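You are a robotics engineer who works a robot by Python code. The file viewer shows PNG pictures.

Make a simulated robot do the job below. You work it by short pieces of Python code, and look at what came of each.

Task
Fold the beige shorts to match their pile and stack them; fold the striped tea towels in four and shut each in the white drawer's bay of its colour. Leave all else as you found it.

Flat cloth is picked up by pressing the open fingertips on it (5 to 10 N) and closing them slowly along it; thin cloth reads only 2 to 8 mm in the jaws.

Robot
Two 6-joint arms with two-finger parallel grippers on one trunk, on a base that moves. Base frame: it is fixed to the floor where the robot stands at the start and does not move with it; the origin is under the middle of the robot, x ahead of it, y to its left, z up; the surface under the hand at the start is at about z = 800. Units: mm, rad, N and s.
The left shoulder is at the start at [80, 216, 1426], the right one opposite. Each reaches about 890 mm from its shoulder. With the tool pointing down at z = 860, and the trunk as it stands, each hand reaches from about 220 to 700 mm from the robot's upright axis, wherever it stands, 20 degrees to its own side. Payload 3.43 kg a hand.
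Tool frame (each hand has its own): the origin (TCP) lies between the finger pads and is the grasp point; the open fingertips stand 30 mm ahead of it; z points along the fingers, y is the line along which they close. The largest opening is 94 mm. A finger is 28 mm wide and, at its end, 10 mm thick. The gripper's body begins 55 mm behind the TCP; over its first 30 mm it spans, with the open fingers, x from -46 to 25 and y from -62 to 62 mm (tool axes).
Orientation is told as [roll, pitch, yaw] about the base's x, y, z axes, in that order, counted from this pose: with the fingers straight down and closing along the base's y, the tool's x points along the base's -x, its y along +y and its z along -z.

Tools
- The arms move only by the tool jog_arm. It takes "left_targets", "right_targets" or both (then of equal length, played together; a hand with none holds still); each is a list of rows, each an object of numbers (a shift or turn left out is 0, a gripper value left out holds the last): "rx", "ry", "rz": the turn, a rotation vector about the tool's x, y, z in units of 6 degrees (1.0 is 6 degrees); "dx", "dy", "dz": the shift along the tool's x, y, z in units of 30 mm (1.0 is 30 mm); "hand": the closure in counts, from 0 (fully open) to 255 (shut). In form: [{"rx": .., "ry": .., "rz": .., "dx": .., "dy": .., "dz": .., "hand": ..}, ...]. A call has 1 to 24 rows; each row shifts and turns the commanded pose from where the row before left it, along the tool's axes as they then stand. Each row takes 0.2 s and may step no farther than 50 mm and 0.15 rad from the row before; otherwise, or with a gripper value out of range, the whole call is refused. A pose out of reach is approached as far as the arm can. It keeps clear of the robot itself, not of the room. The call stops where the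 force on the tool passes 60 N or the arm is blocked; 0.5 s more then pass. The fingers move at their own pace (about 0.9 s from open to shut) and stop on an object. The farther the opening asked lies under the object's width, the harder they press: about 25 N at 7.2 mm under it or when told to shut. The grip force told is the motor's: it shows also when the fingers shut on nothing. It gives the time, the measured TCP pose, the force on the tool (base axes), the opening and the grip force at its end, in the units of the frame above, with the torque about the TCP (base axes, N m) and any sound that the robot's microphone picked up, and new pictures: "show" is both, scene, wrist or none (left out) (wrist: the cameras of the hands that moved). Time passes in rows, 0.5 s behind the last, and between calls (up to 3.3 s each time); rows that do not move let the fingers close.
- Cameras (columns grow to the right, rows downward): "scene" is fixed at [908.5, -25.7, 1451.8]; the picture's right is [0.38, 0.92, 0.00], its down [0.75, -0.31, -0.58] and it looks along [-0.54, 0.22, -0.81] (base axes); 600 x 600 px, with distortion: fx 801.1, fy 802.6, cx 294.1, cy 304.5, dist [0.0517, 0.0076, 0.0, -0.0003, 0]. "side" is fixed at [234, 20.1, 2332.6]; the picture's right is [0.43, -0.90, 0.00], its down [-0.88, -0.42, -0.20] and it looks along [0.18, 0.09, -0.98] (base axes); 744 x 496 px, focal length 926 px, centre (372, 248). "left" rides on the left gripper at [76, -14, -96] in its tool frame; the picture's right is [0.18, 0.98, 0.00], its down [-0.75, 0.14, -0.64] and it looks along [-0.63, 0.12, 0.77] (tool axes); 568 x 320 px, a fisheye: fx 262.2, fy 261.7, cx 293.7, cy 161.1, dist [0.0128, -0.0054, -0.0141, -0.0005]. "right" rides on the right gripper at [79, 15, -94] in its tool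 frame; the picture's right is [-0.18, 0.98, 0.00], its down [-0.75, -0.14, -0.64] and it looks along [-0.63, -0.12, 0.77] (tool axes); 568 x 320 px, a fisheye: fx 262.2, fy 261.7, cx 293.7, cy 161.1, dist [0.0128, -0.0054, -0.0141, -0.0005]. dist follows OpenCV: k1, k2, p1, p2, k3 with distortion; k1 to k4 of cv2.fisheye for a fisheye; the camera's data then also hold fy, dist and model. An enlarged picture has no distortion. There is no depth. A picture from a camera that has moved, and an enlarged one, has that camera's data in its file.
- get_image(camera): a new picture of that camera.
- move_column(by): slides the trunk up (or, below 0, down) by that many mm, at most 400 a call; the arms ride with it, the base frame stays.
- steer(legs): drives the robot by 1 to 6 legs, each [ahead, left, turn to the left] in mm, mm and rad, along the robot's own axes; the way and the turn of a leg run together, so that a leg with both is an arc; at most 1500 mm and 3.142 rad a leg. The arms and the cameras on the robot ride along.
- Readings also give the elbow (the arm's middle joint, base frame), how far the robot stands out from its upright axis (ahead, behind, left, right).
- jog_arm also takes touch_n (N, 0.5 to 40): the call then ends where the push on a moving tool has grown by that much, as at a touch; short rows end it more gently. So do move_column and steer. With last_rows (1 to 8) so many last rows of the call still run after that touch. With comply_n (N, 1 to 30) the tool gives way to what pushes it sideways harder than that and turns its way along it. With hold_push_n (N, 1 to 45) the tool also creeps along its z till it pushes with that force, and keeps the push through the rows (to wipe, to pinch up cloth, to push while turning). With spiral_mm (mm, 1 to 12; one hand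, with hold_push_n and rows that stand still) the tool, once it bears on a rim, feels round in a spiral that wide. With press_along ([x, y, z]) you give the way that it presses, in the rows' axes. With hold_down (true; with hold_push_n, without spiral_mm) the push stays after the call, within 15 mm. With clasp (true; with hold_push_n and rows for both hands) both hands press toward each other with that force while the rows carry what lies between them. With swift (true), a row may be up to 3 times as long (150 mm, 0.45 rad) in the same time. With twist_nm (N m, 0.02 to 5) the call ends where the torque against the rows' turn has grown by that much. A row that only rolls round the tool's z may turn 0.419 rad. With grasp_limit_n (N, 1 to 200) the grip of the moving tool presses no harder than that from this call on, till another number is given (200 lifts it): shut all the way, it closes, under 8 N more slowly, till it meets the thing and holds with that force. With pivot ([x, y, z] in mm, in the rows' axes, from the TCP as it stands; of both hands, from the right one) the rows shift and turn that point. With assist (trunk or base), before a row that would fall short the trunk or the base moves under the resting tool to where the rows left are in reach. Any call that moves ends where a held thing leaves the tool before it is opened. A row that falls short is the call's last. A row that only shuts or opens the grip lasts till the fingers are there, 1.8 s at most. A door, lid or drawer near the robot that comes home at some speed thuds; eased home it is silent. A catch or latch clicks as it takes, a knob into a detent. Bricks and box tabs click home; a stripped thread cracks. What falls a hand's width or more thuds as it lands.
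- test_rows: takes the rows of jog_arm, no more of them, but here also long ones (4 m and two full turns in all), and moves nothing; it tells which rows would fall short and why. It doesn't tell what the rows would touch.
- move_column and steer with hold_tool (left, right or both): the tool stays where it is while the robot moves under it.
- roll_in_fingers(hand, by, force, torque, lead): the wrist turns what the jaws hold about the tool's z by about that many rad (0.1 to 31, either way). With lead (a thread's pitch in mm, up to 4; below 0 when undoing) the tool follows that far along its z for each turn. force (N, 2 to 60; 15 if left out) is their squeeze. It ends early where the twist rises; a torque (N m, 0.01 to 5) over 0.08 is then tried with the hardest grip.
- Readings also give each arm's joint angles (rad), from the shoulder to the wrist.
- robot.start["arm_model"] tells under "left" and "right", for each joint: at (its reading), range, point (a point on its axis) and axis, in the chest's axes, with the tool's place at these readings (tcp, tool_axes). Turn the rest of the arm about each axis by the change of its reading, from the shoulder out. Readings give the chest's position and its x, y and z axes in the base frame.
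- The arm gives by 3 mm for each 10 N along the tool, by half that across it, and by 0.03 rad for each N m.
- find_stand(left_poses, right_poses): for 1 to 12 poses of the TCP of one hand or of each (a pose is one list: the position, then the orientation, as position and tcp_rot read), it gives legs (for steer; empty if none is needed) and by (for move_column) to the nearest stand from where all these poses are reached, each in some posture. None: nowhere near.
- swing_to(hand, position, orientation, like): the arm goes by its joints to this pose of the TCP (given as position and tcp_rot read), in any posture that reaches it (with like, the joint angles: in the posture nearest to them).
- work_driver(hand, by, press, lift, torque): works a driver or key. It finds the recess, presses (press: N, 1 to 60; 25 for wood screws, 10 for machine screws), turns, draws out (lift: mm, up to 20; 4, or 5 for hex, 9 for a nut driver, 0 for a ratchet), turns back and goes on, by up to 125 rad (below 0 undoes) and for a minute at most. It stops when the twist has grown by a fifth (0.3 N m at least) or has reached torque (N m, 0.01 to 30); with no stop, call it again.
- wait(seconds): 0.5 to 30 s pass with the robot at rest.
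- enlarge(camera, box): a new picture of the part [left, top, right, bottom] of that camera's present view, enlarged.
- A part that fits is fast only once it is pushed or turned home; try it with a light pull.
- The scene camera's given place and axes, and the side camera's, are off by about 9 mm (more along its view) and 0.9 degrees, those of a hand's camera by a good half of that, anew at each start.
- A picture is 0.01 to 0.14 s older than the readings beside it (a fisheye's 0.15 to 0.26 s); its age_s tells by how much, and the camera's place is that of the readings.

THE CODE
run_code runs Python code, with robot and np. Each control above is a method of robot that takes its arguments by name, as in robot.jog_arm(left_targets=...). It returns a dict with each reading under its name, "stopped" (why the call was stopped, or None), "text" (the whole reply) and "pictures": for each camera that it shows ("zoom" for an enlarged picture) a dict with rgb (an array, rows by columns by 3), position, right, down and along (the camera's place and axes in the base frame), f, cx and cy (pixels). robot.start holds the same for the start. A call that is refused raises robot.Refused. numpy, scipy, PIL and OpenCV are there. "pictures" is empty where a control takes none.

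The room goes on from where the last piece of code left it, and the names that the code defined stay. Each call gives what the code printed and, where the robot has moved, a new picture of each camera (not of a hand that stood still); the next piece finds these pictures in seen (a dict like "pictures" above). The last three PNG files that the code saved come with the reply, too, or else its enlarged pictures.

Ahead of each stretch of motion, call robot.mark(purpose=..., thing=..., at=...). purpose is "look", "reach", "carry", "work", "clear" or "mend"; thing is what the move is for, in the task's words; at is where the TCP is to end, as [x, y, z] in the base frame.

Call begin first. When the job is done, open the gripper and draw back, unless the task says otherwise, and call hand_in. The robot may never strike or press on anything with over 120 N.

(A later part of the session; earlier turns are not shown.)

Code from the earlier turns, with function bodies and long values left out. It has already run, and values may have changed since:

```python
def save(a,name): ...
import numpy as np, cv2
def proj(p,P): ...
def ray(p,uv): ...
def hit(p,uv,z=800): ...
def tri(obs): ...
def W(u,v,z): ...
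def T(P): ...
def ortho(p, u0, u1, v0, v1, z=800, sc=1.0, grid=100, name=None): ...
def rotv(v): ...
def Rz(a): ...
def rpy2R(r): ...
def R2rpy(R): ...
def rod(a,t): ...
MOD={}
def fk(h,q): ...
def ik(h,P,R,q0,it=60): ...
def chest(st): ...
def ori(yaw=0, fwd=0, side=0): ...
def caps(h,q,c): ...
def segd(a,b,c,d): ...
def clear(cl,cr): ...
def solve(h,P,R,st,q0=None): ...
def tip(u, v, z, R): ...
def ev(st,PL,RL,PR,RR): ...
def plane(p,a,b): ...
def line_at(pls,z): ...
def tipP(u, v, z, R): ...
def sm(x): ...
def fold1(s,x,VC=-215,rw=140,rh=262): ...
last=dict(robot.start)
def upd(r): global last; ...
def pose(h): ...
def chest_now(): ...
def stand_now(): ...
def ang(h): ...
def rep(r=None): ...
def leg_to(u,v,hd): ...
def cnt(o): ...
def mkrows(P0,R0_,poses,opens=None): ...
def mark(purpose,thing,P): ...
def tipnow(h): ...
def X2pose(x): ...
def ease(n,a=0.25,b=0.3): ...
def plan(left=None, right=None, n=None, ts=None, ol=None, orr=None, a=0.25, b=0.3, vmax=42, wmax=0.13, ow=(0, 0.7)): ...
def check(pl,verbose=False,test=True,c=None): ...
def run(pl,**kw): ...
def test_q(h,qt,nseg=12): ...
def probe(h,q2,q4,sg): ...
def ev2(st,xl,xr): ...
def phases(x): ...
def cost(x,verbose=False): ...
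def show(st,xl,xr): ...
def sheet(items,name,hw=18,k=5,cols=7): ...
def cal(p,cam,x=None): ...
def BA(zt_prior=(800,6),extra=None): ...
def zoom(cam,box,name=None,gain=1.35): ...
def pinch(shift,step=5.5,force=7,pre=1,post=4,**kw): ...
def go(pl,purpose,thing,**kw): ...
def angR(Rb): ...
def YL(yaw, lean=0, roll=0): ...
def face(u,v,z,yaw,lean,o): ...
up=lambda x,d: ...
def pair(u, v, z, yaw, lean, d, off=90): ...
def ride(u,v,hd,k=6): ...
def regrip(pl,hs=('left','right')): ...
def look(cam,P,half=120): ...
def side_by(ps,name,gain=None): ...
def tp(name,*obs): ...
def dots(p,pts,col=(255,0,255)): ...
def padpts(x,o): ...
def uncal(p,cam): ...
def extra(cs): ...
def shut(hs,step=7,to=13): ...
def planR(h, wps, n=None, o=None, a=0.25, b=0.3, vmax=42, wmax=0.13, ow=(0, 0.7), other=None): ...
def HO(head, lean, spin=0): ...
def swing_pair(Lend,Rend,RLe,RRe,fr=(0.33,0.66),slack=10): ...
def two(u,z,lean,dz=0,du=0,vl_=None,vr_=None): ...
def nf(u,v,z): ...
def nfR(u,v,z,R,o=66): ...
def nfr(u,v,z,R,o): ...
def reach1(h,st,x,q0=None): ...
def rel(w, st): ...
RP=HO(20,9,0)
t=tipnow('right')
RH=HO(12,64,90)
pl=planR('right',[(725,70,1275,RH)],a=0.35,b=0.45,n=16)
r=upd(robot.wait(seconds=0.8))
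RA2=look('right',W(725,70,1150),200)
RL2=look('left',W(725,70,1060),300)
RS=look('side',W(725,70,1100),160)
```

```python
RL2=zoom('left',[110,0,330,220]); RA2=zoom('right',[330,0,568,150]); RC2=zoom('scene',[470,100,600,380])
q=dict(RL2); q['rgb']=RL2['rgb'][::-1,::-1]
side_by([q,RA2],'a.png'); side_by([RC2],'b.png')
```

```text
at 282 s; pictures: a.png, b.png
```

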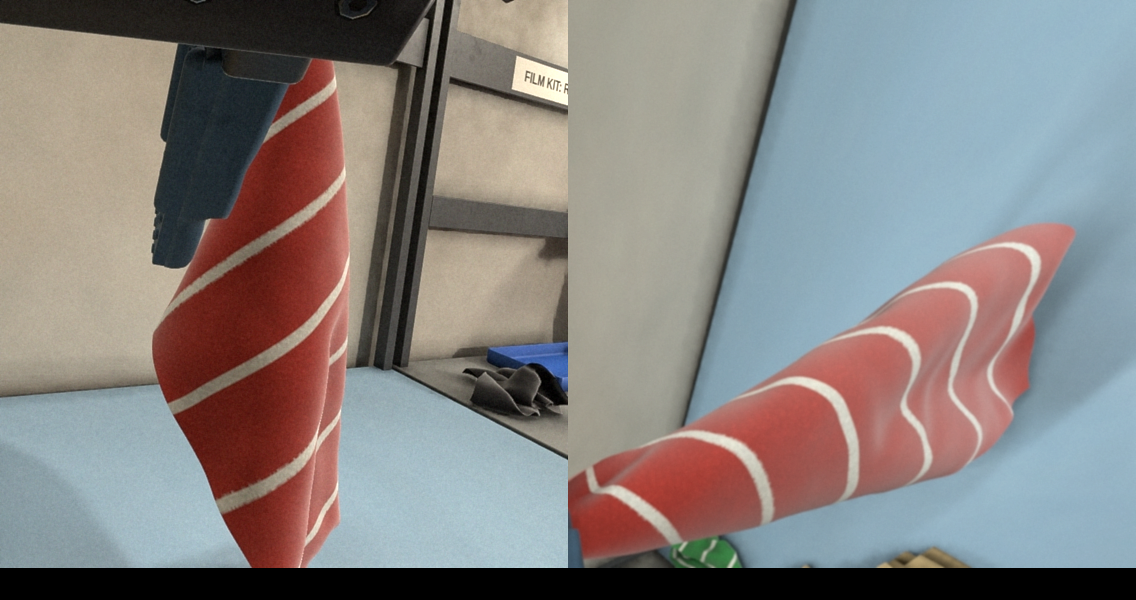

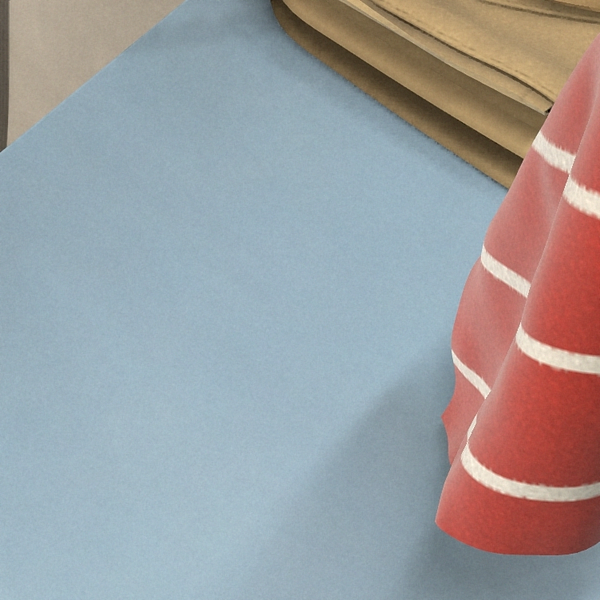

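```python
RH=HO(22,66,162)
pl=planR('right',[(735,60,1285,RH)],a=0.35,b=0.45,n=18)
go(pl,'work','red tea towel')
r=upd(robot.wait(seconds=0.8))
RL2=zoom('left',[110,0,330,220]); RS=look('side',W(725,70,1100),160); RC2=zoom('scene',[470,100,600,380])
q=dict(RL2); q['rgb']=RL2['rgb'][::-1,::-1]
side_by([q,RC2],'a.png'); side_by([RS],'b.png')
```

```text
rows 18 step 2 turn 0.10 clear 229
  right {'err': 0.04, 'marg': 0.14, 'elbow': 2.36, 'wrist': 1.46, 'wallv': 499.4, 'wallu': 254.71, 'lowarm': 1065.87, 'dq': 0.11} [-0.13, 0.27, 0.0, 2.37, 0.07, -1.48, -2.86]
stopped: None
t 286.1 stand u 116 v 80 hd 10.3 H 1460
left tip [ 587.7  321.6 1129.8] ang [-41.4  41.7 -30.6] F [ 0.3  0.3 -1.9] open 50.6 grip 0.1 q [0.185, -0.014, 0.0, 2.313, 0.635, -1.635, -0.613]
right tip [ 735.2   59.2 1285.3] ang [-153.1   58.1   40.1] F [-5.8 -2.1  1.6] open 2.6 grip 19.7 q [-0.133, 0.267, 0.0, 2.368, 0.065, -1.482, -2.862]
at 287 s; pictures: scene, right, side, a.png, b.png
```

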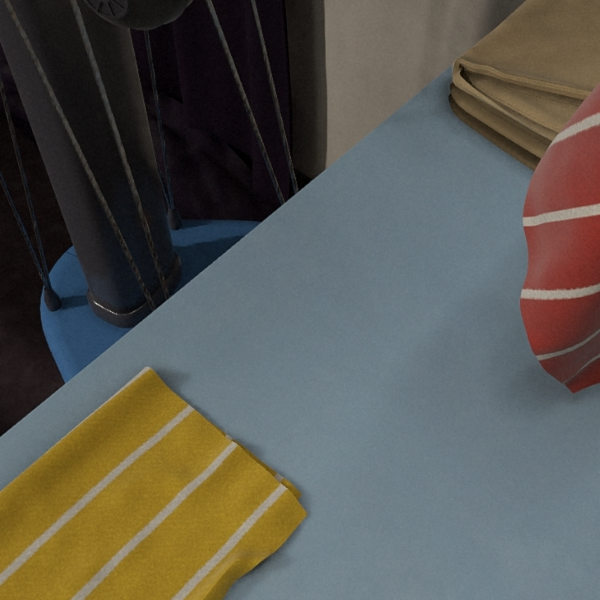

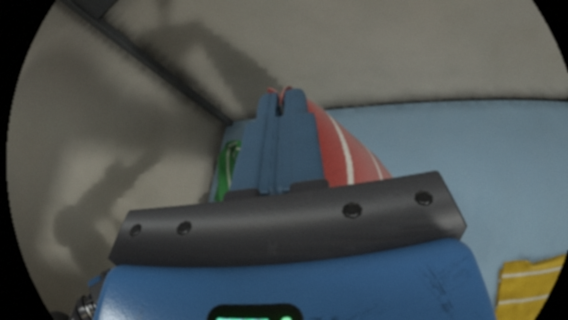

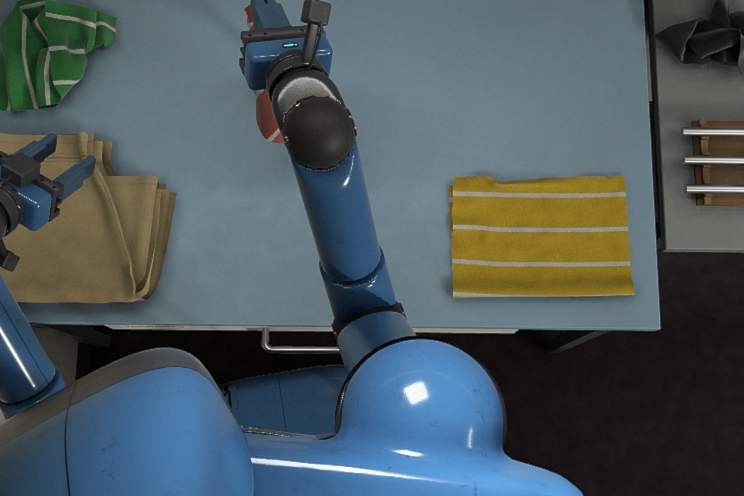

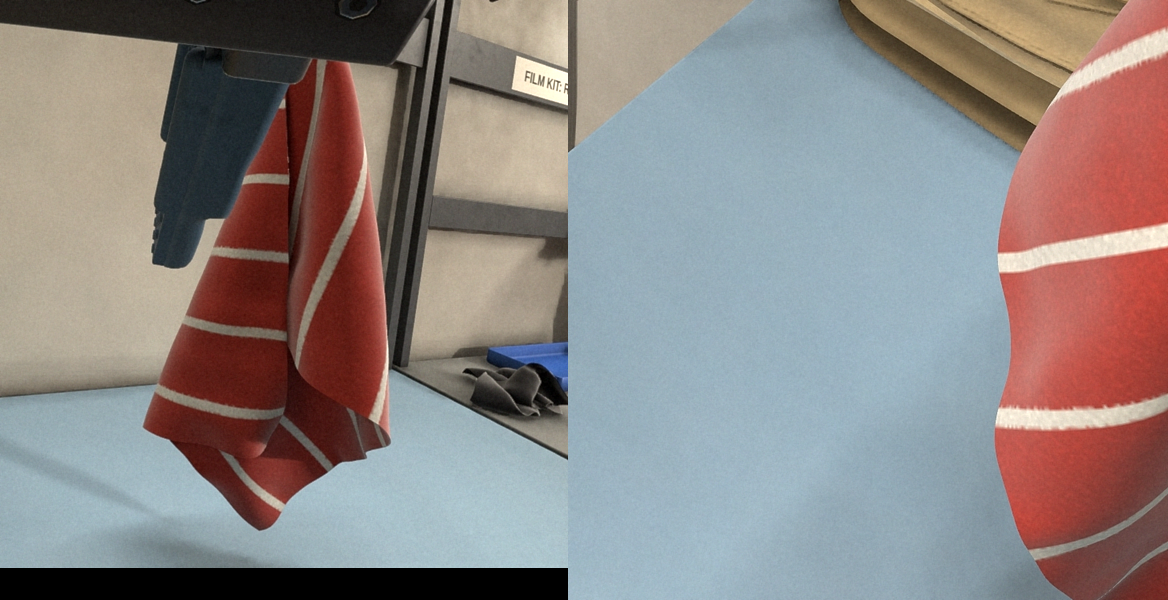

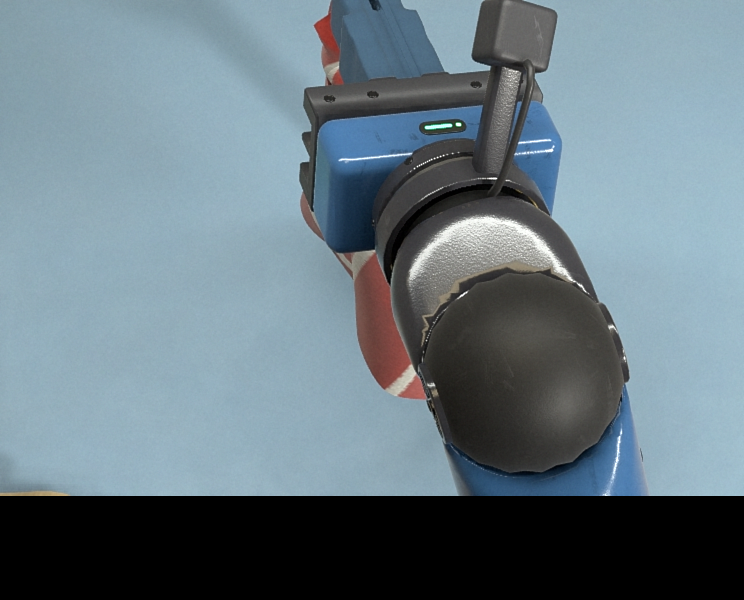

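```python
RL2=zoom('left',[130,0,300,190])
q=dict(RL2); q['rgb']=RL2['rgb'][::-1,::-1]
RS=zoom('side',[200,0,380,160])
side_by([q,RS],'a.png'); print(RL2['rgb'].shape, T(RL2['position']))
print(MOD['left'].keys()); print(MOD['left'].get('lo'),MOD['left'].get('hi'),MOD['left'].get('range'))
```

```text
(568, 568, 3) [ 455.   378.1 1152.9]
dict_keys(['at', 'ax', 'pt', 'tcp', 'R', 'rng'])
None None None
at 289 s; pictures: a.png
```

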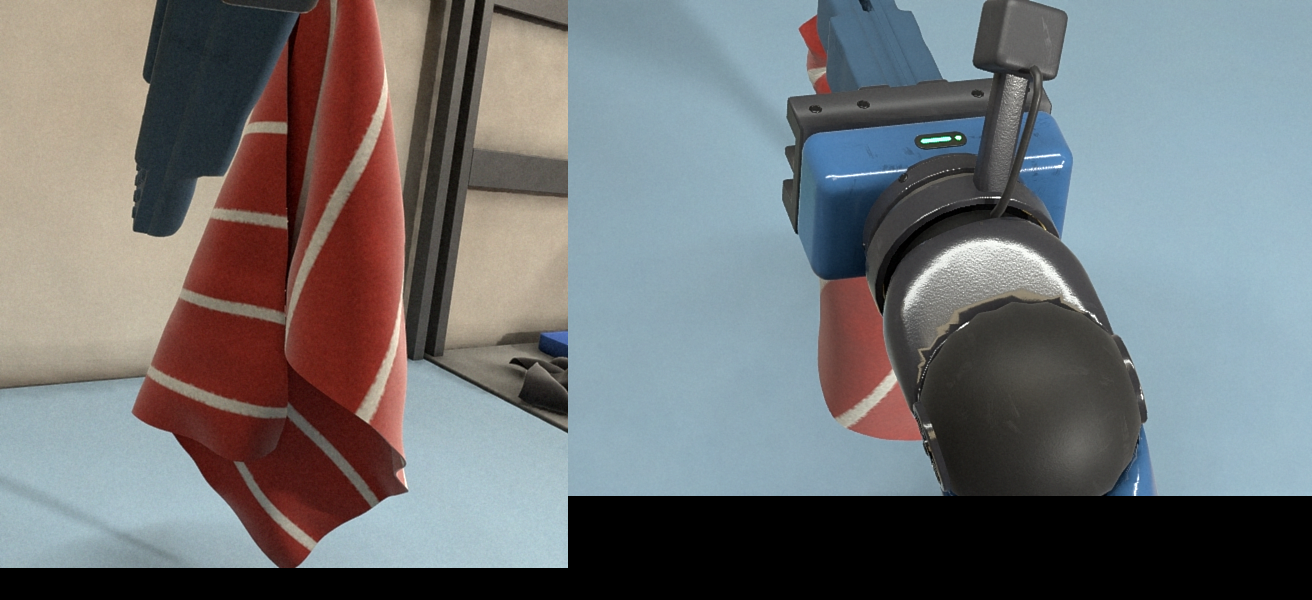

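```python
print(np.round(MOD['left']['rng'],2).tolist())
RLa=RL2
pl=planR('left',[(715,275,1030,HO(-78,62,0))],o=70)
go(pl,'reach','red tea towel')
RLb=look('left',W(740,70,980),170)
q=dict(RLb); q['rgb']=RLb['rgb'][::-1,::-1]
qa=dict(RLa); qa['rgb']=RLa['rgb'][::-1,::-1]
side_by([qa,q],'a.png')
```

```text
[[-1.87, 1.87], [-1.15, 2.16], [0.0, 0.0], [0.03, 2.57], [-2.86, 2.86], [-2.01, 2.01], [-3.0, 3.0]]
rows 9 step 25 turn 0.12 clear 249
  left {'err': 0.04, 'marg': 0.3, 'elbow': 1.01, 'wrist': 1.62, 'wallv': 83.01, 'wallu': 234.81, 'lowarm': 993.22, 'dq': 0.22} [0.14, 0.57, 0.0, 1.01, 1.08, -1.67, -1.62]
stopped: None
t 290.8 stand u 116 v 80 hd 10.3 H 1460
left tip [ 715.   274.7 1030.3] ang [-84.4  10.7 -61.7] F [ 0.1  0.5 -1.1] open 68.6 grip 0.0 q [0.143, 0.564, 0.0, 1.016, 1.086, -1.676, -1.616]
right tip [ 735.    59.4 1285.4] ang [-153.1   58.1   40.2] F [-7.3 -1.5  0.3] open 2.6 grip 19.4 q [-0.133, 0.267, 0.0, 2.368, 0.065, -1.48, -2.862]
at 291 s; pictures: scene, left, side, a.png
```

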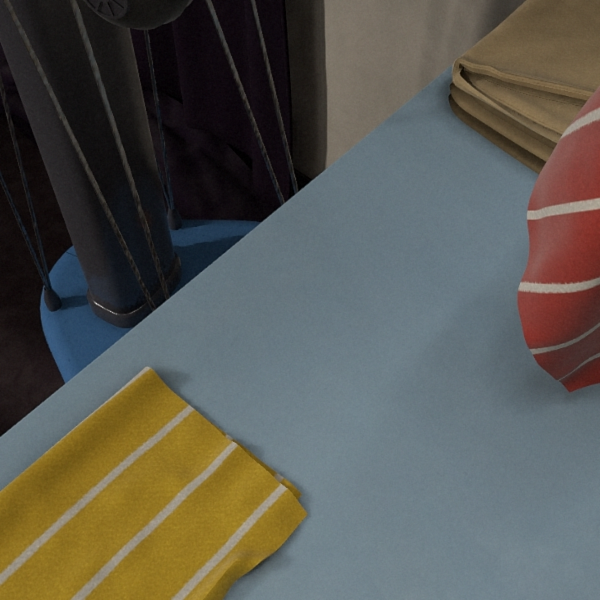

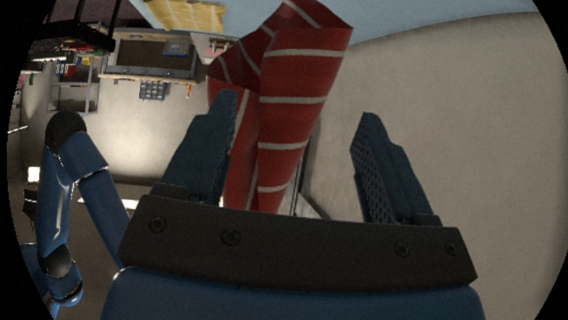

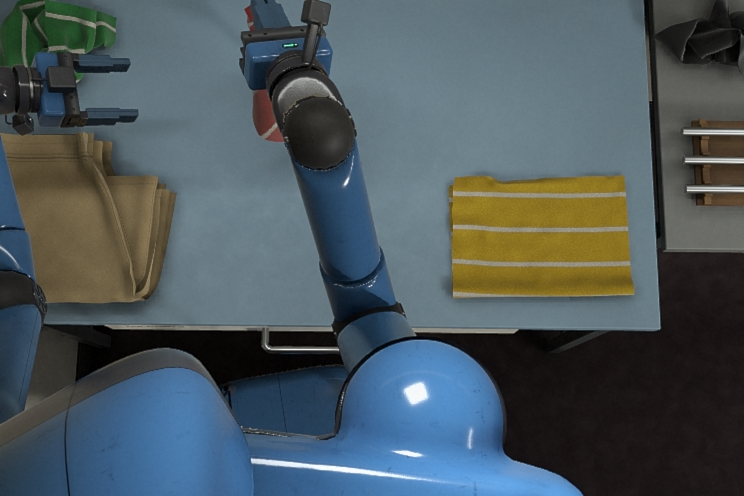

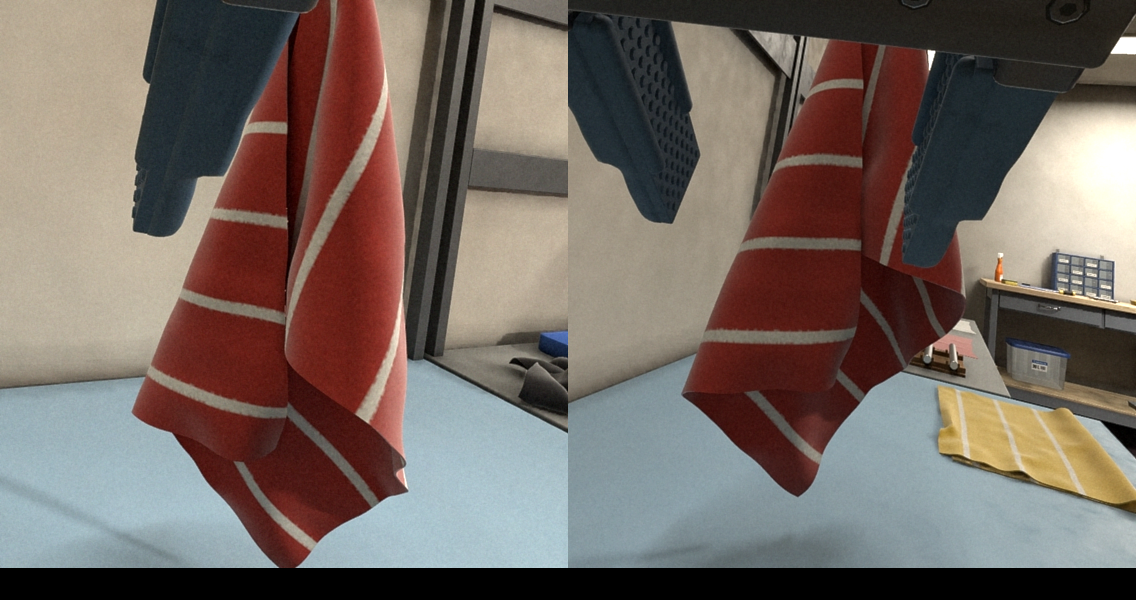

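```python
fl=lambda x,y:(567-x,567-y)
def tf(name,a,b): return tp(name,(RLa,fl(*a)),(RLb,fl(b[0]-568,b[1])))
tf('st7 end',(287,412),(856,333)); tf('st6 end',(285,318),(861,245)); tf('st5 end',(287,222),(862,162)); tf('st4 end',(287,128),(863,84))
tf('fold bottom',(133,412),(683,395)); tf('lowest',(289,570),(798,496)); tf('st7 other',(314,547),(820,460)); tf('C3?',(268,459),(830,388))
tf('st6 other',(377,504),(862,398))
RLc=zoom('left',[235,0,365,130]); q=dict(RLc); q['rgb']=RLc['rgb'][::-1,::-1]
RLd=zoom('left',[225,10,305,90]); q2=dict(RLd); q2['rgb']=RLd['rgb'][::-1,::-1]
side_by([q,q2],'a.png',gain=2.2)
```

```text
st7 end [721.2  66.3 959.6] [1.2, 1.2]
st6 end [ 723.6   77.2 1019.6] [0.6, 0.6]
st5 end [ 730.2   80.1 1078.4] [0.5, 0.5]
st4 end [ 736.5   84.9 1137.1] [0.6, 0.6]
fold bottom [823.1 107.7 903.5] [0.1, 0.1]
lowest [760.6  -4.3 812.8] [1.0, 1.0]
st7 other [747.4  -9.2 840.5] [1.5, 1.5]
C3? [735.4  60.5 918.9] [1.3, 1.3]
st6 other [722.1 -31.4 887.9] [1.7, 1.7]
at 291 s; pictures: a.png
```

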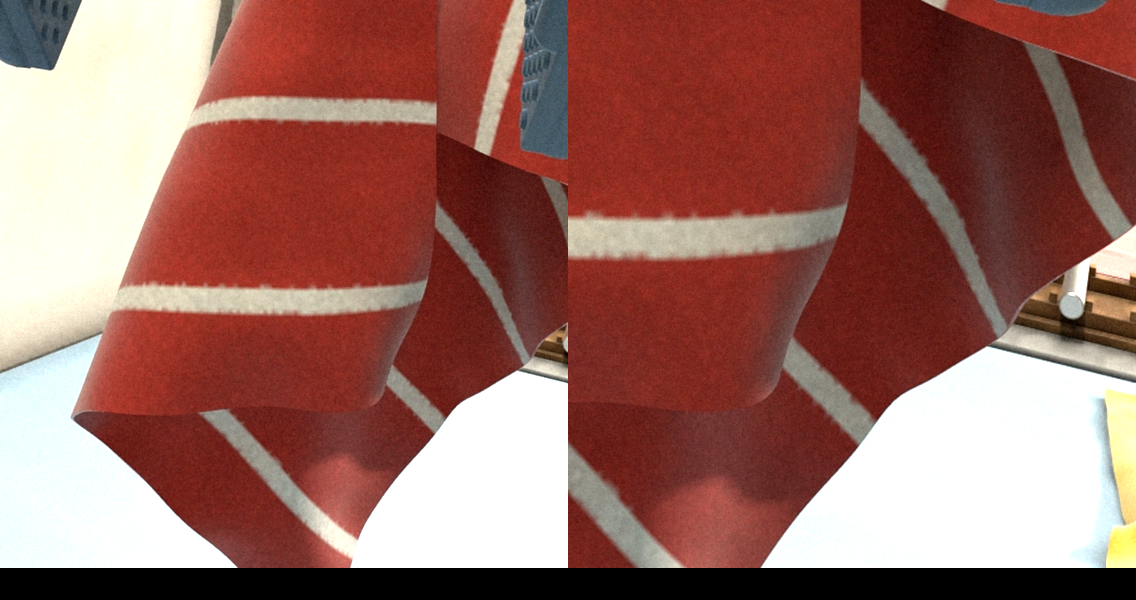

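```python
def curve(pts,n=60):
    pts=np.array(pts,float); s=np.r_[0,np.cumsum(np.linalg.norm(np.diff(pts,axis=0),axis=1))]; t=np.linspace(0,s[-1],n)
    return np.c_[np.interp(t,s,pts[:,0]),np.interp(t,s,pts[:,1])]
def match(pa,ua,pb,cb):
    best=min(((tri([(pa,ua),(pb,ub)]),ub) for ub in cb),key=lambda x:max(x[0][1]))
    return T(best[0][0]),best[0][1],np.round(best[1])
cb=[fl(x-568,y) for x,y in curve([(862,257),(886,265),(925,276),(955,287),(965,297),(962,315),(945,335),(905,368),(875,385),(862,398)],120)]
for a in [(292,360),(320,385),(365,420),(385,440),(403,458),(408,490)]: print(a,match(RLa,fl(*a),RLb,cb))
cb=[fl(x-568,y) for x,y in curve([(683,395),(700,392),(750,391),(800,391),(822,391),(833,384),(845,355),(856,333)],120)]
for a in [(150,425),(175,434),(210,450),(245,460),(268,458),(282,445)]: print('bottom',a,match(RLa,fl(*a),RLb,cb))
RS=zoom('side',[200,0,380,160])
print('side lobe',[T(hit(RS,uv,z)).round(0) for uv in [(252,375),(268,425),(330,440)] for z in (930,990)])
```

```text
(292, 360) (array([ 697.4,   96.9, 1008.8]), [0.2, 0.2], array([242., 300.]))
(320, 385) (array([ 675.9,   98.9, 1006.6]), [0.2, 0.2], array([208., 290.]))
(365, 420) (array([654.3,  90.5, 999.8]), [0.1, 0.1], array([173., 273.]))
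(385, 440) (array([652.3,  76. , 989. ]), [0.0, 0.0], array([172., 257.]))
(403, 458) (array([658.6,  49.5, 971.8]), [0.1, 0.1], array([185., 237.]))
(408, 490) (array([710.5, -44.5, 902.1]), [0.0, 0.0], array([255., 185.]))
bottom (150, 425) (array([785.7, 119.5, 918.1]), [0.1, 0.1], array([405., 176.]))
bottom (175, 434) (array([772.6, 107.8, 918.7]), [0.0, 0.0], array([379., 176.]))
bottom (210, 450) (array([719.4, 126. , 945.3]), [0.0, 0.0], array([298., 193.]))
bottom (245, 460) (array([728.9,  87.7, 927.9]), [0.0, 0.0], array([304., 182.]))
bottom (268, 458) (array([754.4,  39.7, 905.6]), [0.0, 0.0], array([326., 176.]))
bottom (282, 445) (array([797.3, -21.9, 879.1]), [0.0, 0.0], array([358., 176.]))
side lobe [array([703., 110., 930.]), array([682., 102., 990.]), array([677., 101., 930.]), array([657.,  93., 990.]), array([669.,  70., 930.]), array([650.,  63., 990.])]
at 291 s; pictures: 518_zoom.png
```

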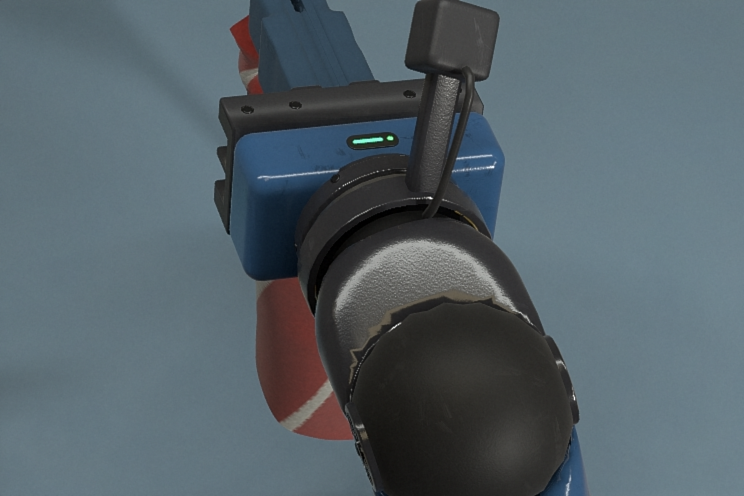

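```python
RG=HO(-20,87,0)
pl=planR('left',[(690,205,975,HO(-52,76,0)),(668,120,948,HO(-26,85,0)),(682,86,945,RG)],o=58,a=0.2,b=0.35)
for p in pl['poses']['left'][::2]:
    P,R=p; print(T(P+30*R[:,2]).round(0),'cam',T(P+R@np.array([78,-14,-98])).round(0))
check(pl)
```

```text
[ 713.  270. 1025.] cam [ 663.  411. 1012.]
[701. 239. 996.] cam [625. 365. 967.]
[689. 202. 974.] cam [588. 304. 928.]
[676. 161. 957.] cam [557. 233. 899.]
[668. 115. 947.] cam [541. 159. 880.]
[682.  86. 945.] cam [553. 118. 874.]
rows 11 step 28 turn 0.13 clear 215
  left {'err': 0.04, 'marg': -0.55, 'elbow': 1.05, 'wrist': 0.26, 'wallv': 87.7, 'wallu': 241.38, 'lowarm': 845.81, 'dq': 0.66} [-0.61, 0.03, 0.0, 1.19, 3.42, -0.3, -3.4]
  test: left hand would fall short: row 10, 11 (row 10: joint 4 at its end (1 is at the shoulder); short by 13.0 mm and 0.035 rad; another posture of the arm reaches the last pose; with assist the robot looks for a place from which the rows are in reach)
at 291 s; pictures: scene, side
```

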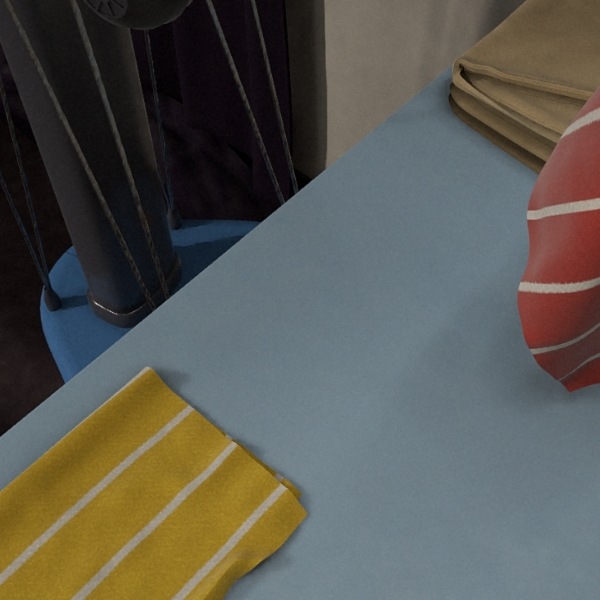

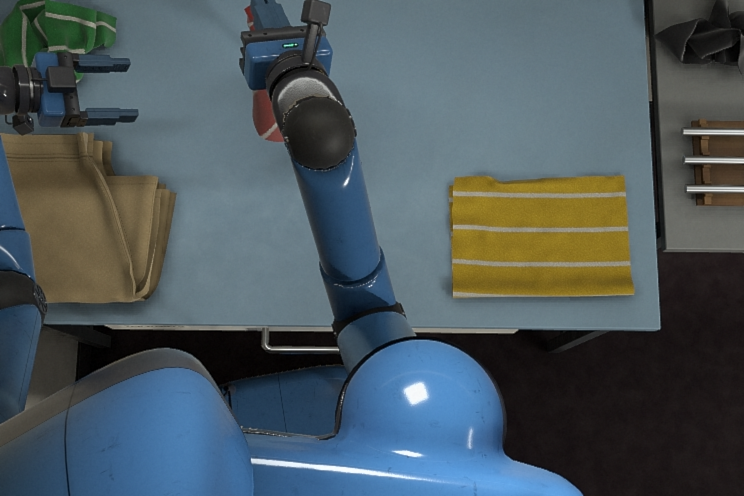

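```python
for hd,ln,z in [(-8,66,1310),(-8,70,1325),(-8,74,1340)]:
    q,e,m,lo=reach1('right',(116,80,10.3,1460),(735,10,z,HO(hd,ln,162))); print(hd,ln,z,e,m,np.round(q,2))
for hd,ln in [(-50,87),(-50,80),(-55,85),(-45,80)]:
    for P in [(700,55,985),(745,0,985)]:
        q,e,m,lo=reach1('left',(116,80,10.3,1460),(*P,HO(hd,ln,0))); print(hd,ln,P,round(e,1),round(m,2),np.round(q,2),round(lo))
```

```text
-8 66 1310 6.432408640483345e-05 0.21967954880481466 [-0.3  0.4  0.   2.4 -0.6 -1.6 -2.6]
-8 70 1325 7.398563408918295e-05 0.20342764901247978 [-0.3  0.3  0.   2.4 -0.6 -1.6 -2.6]
-8 74 1340 8.598460845706465e-05 0.19042545110855347 [-0.3  0.3  0.   2.4 -0.6 -1.5 -2.6]
-50 87 (700, 55, 985) 0.0 1.08 [-0.4  0.2  0.   1.1  1.8 -0.7 -1.9] 886
-50 87 (745, 0, 985) 0.0 0.82 [-0.5  0.4  0.   0.8  2.  -0.6 -2.1] 886
-50 80 (700, 55, 985) 0.0 1.23 [-0.4  0.2  0.   1.3  1.5 -0.7 -1.6] 902
-50 80 (745, 0, 985) 0.0 0.97 [-0.5  0.3  0.   1.   1.6 -0.6 -1.7] 902
-55 85 (700, 55, 985) 0.0 1.09 [-0.3  0.2  0.   1.1  1.7 -0.8 -1.8] 890
-55 85 (745, 0, 985) 0.0 0.79 [-0.4  0.4  0.   0.8  1.8 -0.7 -2. ] 890
-45 80 (700, 55, 985) 0.0 1.25 [-0.4  0.1  0.   1.3  1.5 -0.6 -1.5] 902
-45 80 (745, 0, 985) 0.0 1.02 [-0.5  0.3  0.   1.1  1.6 -0.5 -1.7] 902
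at 291 s; pictures: none, as the robot has not moved
```

```python
RG=HO(-50,84,0)
pl=planR('left',[(690,215,1005,HO(-66,73,0)),(660,105,982,RG)],o=58,other=('right',[(735,10,1320,HO(-8,70,162))],None),n=16,a=0.3,b=0.45)
for p in pl['poses']['left'][::3]:
    P,R=p; print(T(P+30*R[:,2]).round(0),'cam',T(P+R@np.array([78,-14,-98])).round(0))
go(pl,'reach','red tea towel',at='left')
r=upd(robot.wait(seconds=1.0))
RLb=look('left',W(726,23,985),130); RS=zoom('side',[200,0,400,180]); RC2=zoom('scene',[420,100,600,400])
q=dict(RLb); q['rgb']=RLb['rgb'][::-1,::-1]
side_by([q,RC2],'a.png'); side_by([RS],'b.png')
```

```text
[ 714.  273. 1029.] cam [ 668.  416. 1019.]
[ 704.  250. 1018.] cam [646. 387. 995.]
[ 689.  212. 1004.] cam [616. 338. 966.]
[674. 166. 992.] cam [588. 279. 941.]
[664. 123. 985.] cam [569. 223. 924.]
[660. 105. 982.] cam [562. 200. 918.]
rows 16 step 18 turn 0.06 clear 207
  left {'err': 0.04, 'marg': 0.34, 'elbow': 1.02, 'wrist': 0.8, 'wallv': 84.14, 'wallu': 236.56, 'lowarm': 889.8, 'dq': 0.09} [-0.24, 0.03, 0.0, 1.36, 1.6, -0.8, -1.72]
  right {'err': 0.03, 'marg': 0.15, 'elbow': 2.36, 'wrist': 1.48, 'wallv': 505.61, 'wallu': 254.75, 'lowarm': 1068.51, 'dq': 0.06} [-0.33, 0.33, 0.0, 2.36, -0.61, -1.56, -2.56]
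stopped: None
t 294.6 stand u 116 v 80 hd 10.3 H 1460
left tip [659.  105.4 980.9] ang [-84.7  39.4 -81.5] F [ 0.9  0.3 -2.7] open 58.6 grip 0.0 q [-0.239, 0.03, 0.0, 1.368, 1.58, -0.812, -1.705]
right tip [ 735.4   10.5 1319.5] ang [140.6  68.5 -20.2] F [-4.6 -2.1 -0.1] open 2.6 grip 18.5 q [-0.33, 0.335, 0.0, 2.36, -0.599, -1.557, -2.567]
at 296 s; pictures: scene, right, left, side, a.png, b.png
```

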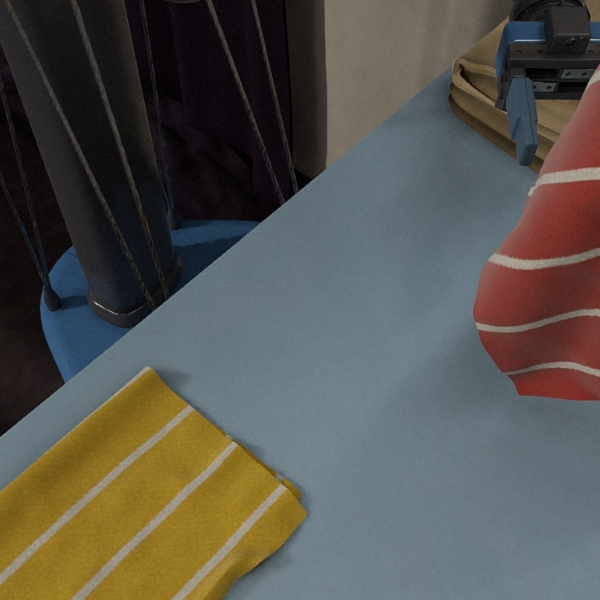

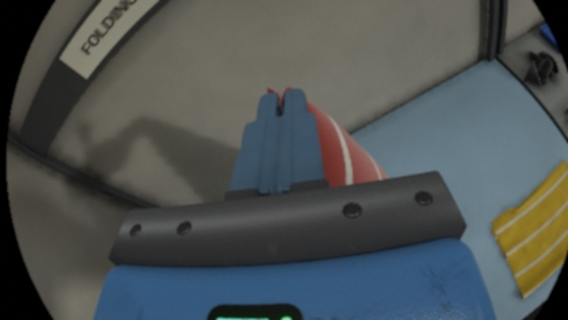

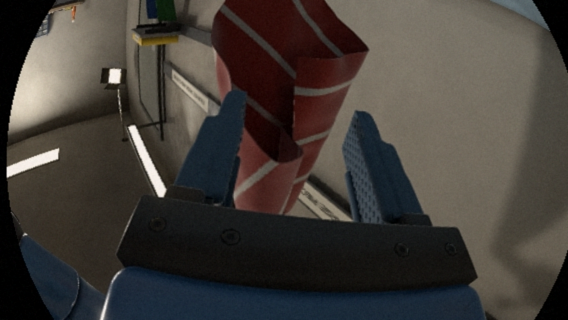

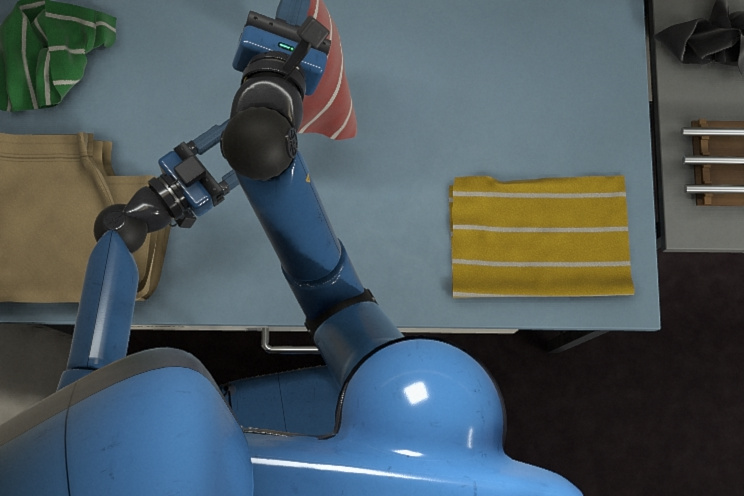

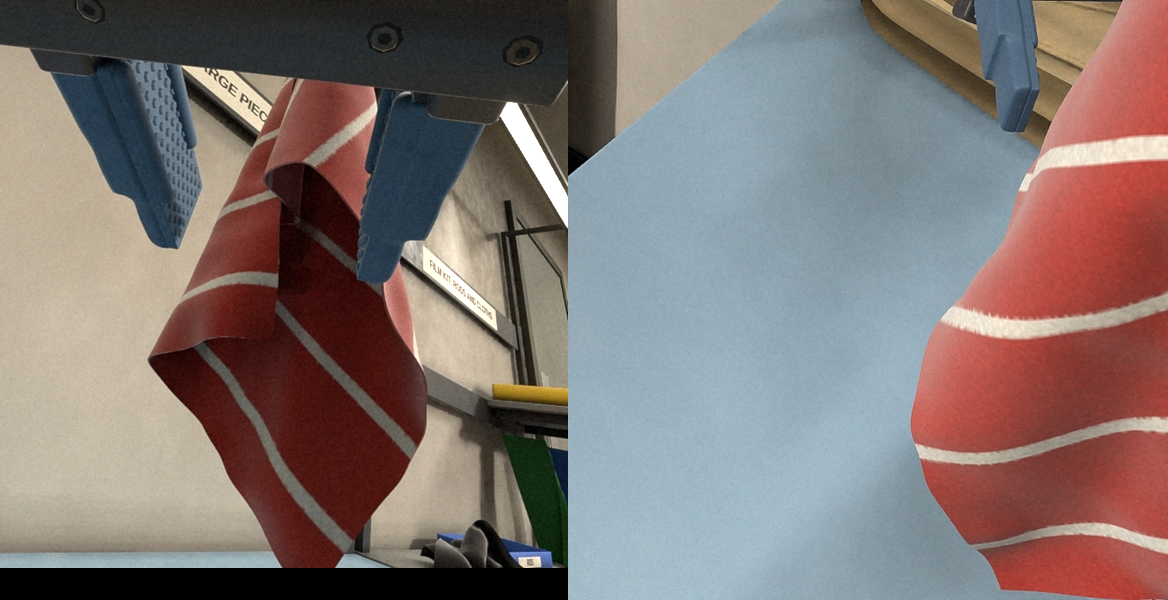

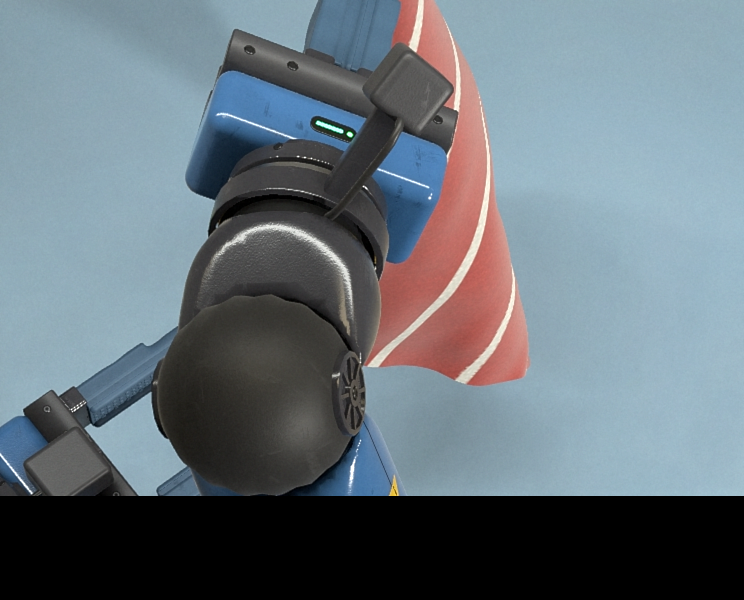

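```python
print('st7',T(hit(RLb,fl(278,280),994)),'st6',T(hit(RLb,fl(277,197),1054)),'corner',T(hit(RLb,fl(273,337),958)))
ims=[]
for i in range(3):
    p=zoom('left',[240,30,360,150]); q=dict(p); q['rgb']=p['rgb'][::-1,::-1][:, 100:480]; ims.append(q); RLe=p
    if i<2: upd(robot.wait(seconds=0.5))
side_by(ims,'a.png',gain=2.0)
```

```text
st7 [721.5  33.2 994. ] st6 [ 740.7   28.7 1054. ] corner [696.1  55.8 958. ]
at 297 s; pictures: scene, side, a.png
```

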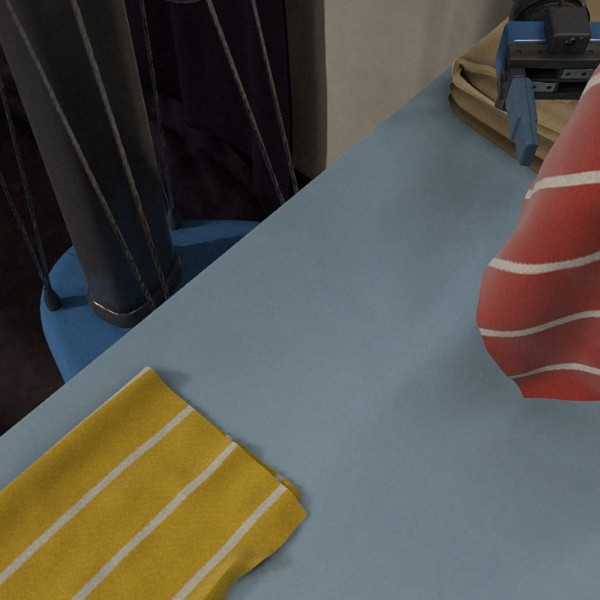

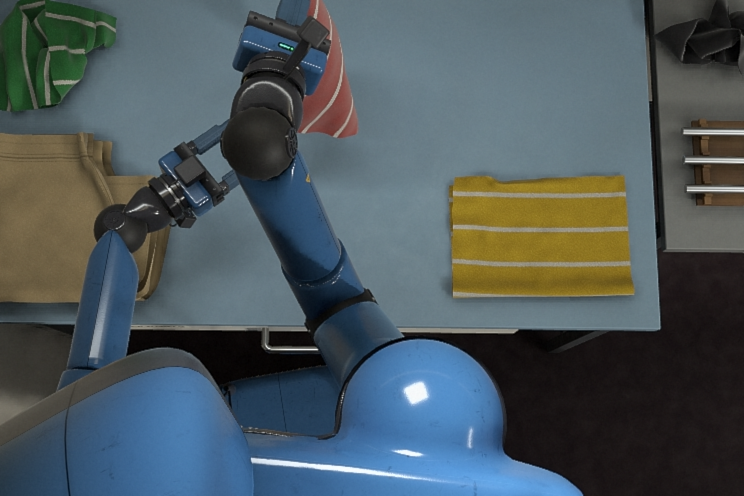

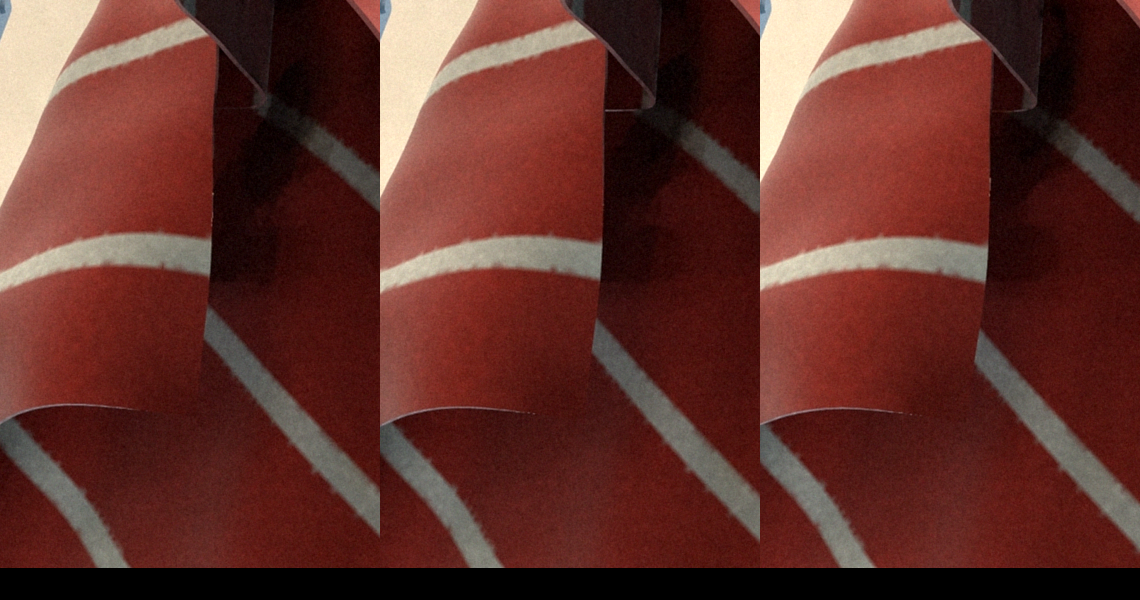

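```python
E=T(hit(RLe,fl(100+988-760,263),994)); print(E)
fh=np.array([np.cos(np.radians(-50)),np.sin(np.radians(-50))]); lh=np.array([-fh[1],fh[0]])
c=E[:2]-22*fh+12*lh
pl=planR('left',[(c[0],c[1],979,RG)],o=50,n=7)
go(pl,'reach','red tea towel')
RLf=zoom('left',[210,20,380,190]); q=dict(RLf); q['rgb']=RLf['rgb'][::-1,::-1]
RC2=zoom('scene',[420,100,600,400])
side_by([q,RC2],'a.png',gain=1.8)
```

```text
[720.6  28.9 994. ]
rows 7 step 14 turn 0.00 clear 208
  left {'err': 0.05, 'marg': 1.07, 'elbow': 1.11, 'wrist': 0.7, 'wallv': 246.83, 'wallu': 271.01, 'lowarm': 886.84, 'dq': 0.05} [-0.36, 0.22, 0.0, 1.11, 1.7, -0.7, -1.82]
stopped: None
t 298.5 stand u 116 v 80 hd 10.3 H 1460
left tip [715.8  53.9 979.3] ang [-85.2  39.7 -82.5] F [ 0.6 -0.5 -1.6] open 50.6 grip 0.0 q [-0.356, 0.222, 0.0, 1.108, 1.702, -0.698, -1.826]
right tip [ 735.4   10.7 1319.5] ang [140.9  68.5 -19.9] F [-4.5 -2.1 -0.2] open 2.6 grip 19.2 q [-0.33, 0.335, 0.0, 2.36, -0.599, -1.557, -2.567]
at 298 s; pictures: scene, left, side, a.png
```

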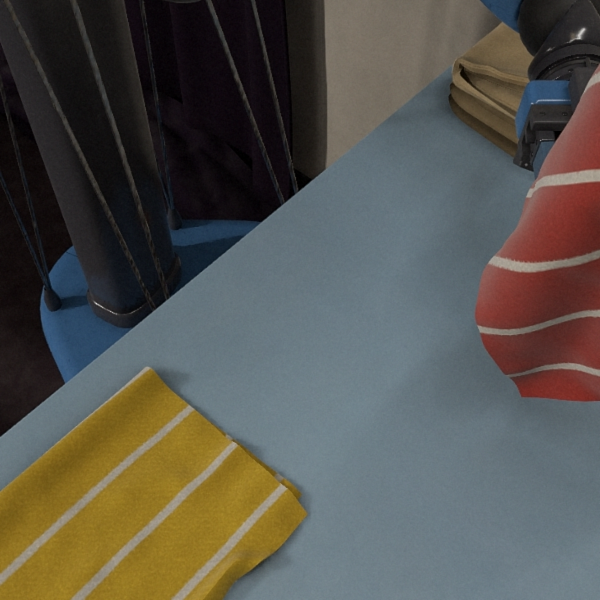

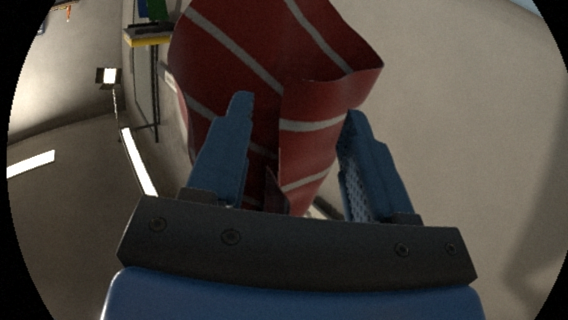

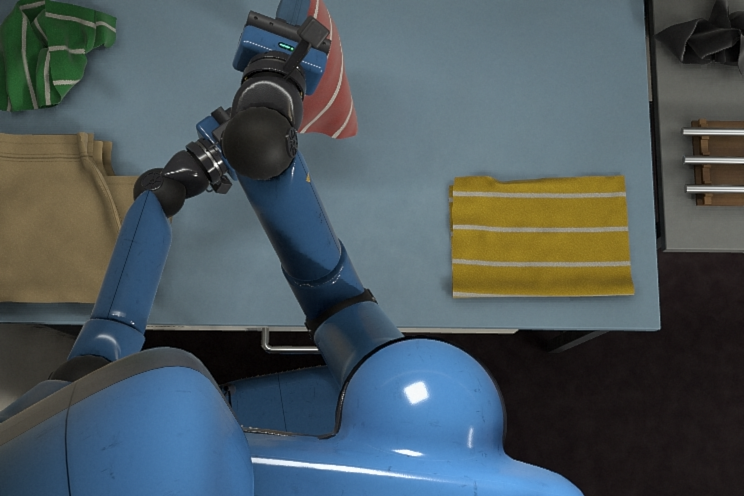

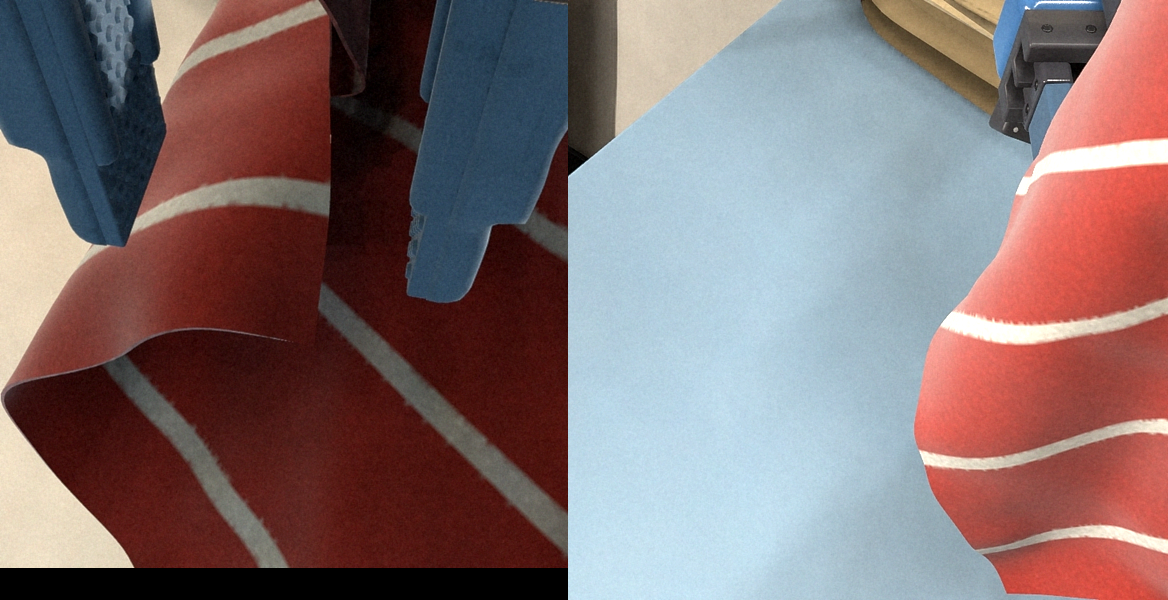

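```python
tip=tipnow('left')[:3]
def hf(X): d=X[:2]-tip[:2]; return np.round([d@fh,d@lh,X[2]],1)
X=tp('st7',(RLe,fl(100+988-760,263)),(RLf,fl(328,199))); print(hf(X))
X=tp('corner',(RLe,fl(100+970-760,415)),(RLf,fl(317,345))); print(hf(X))
for uv in [(328,199),(290,192),(250,192),(200,200),(150,222),(95,250)]: print(uv,hf(T(hit(RLf,fl(*uv),994))))
for uv in [(317,345),(250,335),(195,328),(150,340),(100,364),(10,388)]: print(uv,hf(T(hit(RLf,fl(*uv),963))))
```

```text
st7 [726.2  25.4 996.1] [1.7, 1.7]
[ 28.5 -10.3 996.1]
corner [740.3   6.6 969.3] [1.0, 1.0]
[ 51.9 -11.6 969.3]
(328, 199) [ 23.7  -8.8 994. ]
(290, 192) [ 23.2  -0.2 994. ]
(250, 192) [ 26.4   9.3 994. ]
(200, 200) [ 35.   22.1 994. ]
(150, 222) [ 53.7  37.9 994. ]
(95, 250) [ 81.8  59.8 994. ]
(317, 345) [ 28.5 -11.3 963. ]
(250, 335) [ 29.9   2.9 963. ]
(195, 328) [ 32.1  15.1 963. ]
(150, 340) [ 48.8  28.1 963. ]
(100, 364) [ 83.9  48.5 963. ]
(10, 388) [148.8  97.  963. ]
at 298 s; pictures: none, as the robot has not moved
```

```python
def hp(f,l,z): c=tip[:2]+f*fh+l*lh; return (c[0],c[1],z,RG)
pl=planR('left',[hp(30,-1,980),hp(51,-4,981)],n=5)
go(pl,'reach','red tea towel')
P,R=pose('left'); D=W(*(-14*lh+2*fh),0)
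ops=[43,36,29,21,13]; rows=mkrows(P,R,[(P+D*(i+1)/5,R) for i in range(5)],ops)+[{'hand':255}]
r=upd(robot.jog_arm(left_targets=rows,grasp_limit_n=200)); rep(r)
RLf=zoom('left',[210,20,380,190]); q=dict(RLf); q['rgb']=RLf['rgb'][::-1,::-1]
RC2=zoom('scene',[420,100,600,400])
side_by([q,RC2],'a.png',gain=1.8)
```

```text
rows 5 step 13 turn 0.00 clear 189
  left {'err': 0.0, 'marg': 0.88, 'elbow': 0.92, 'wrist': 0.63, 'wallv': 246.83, 'wallu': 241.06, 'lowarm': 886.79, 'dq': 0.05} [-0.44, 0.36, 0.0, 0.92, 1.8, -0.63, -1.93]
stopped: None
t 300.1 stand u 116 v 80 hd 10.3 H 1460
left tip [746.2  11.8 981.4] ang [-84.8  40.1 -82. ] F [-0.  -0.3 -1.9] open 50.6 grip 0.0 q [-0.438, 0.353, 0.0, 0.929, 1.799, -0.621, -1.923]
right tip [ 735.4   10.8 1319.5] ang [140.9  68.5 -19.9] F [-4.6 -2.1 -0.2] open 2.6 grip 19.6 q [-0.33, 0.335, 0.0, 2.36, -0.599, -1.557, -2.567]
stopped: None
t 302.5 stand u 116 v 80 hd 10.3 H 1460
left tip [737.    1.8 981.6] ang [-84.6  40.1 -81.9] F [-0.5 -0.9 -0.5] open 2.9 grip 5.2 q [-0.466, 0.328, 0.0, 0.967, 1.791, -0.592, -1.902]
right tip [ 735.5   10.6 1319.4] ang [140.9  68.5 -19.9] F [-4.6 -2.1 -0.2] open 2.6 grip 19.0 q [-0.33, 0.335, 0.0, 2.36, -0.599, -1.557, -2.567]
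at 303 s; pictures: scene, left, side, a.png
```

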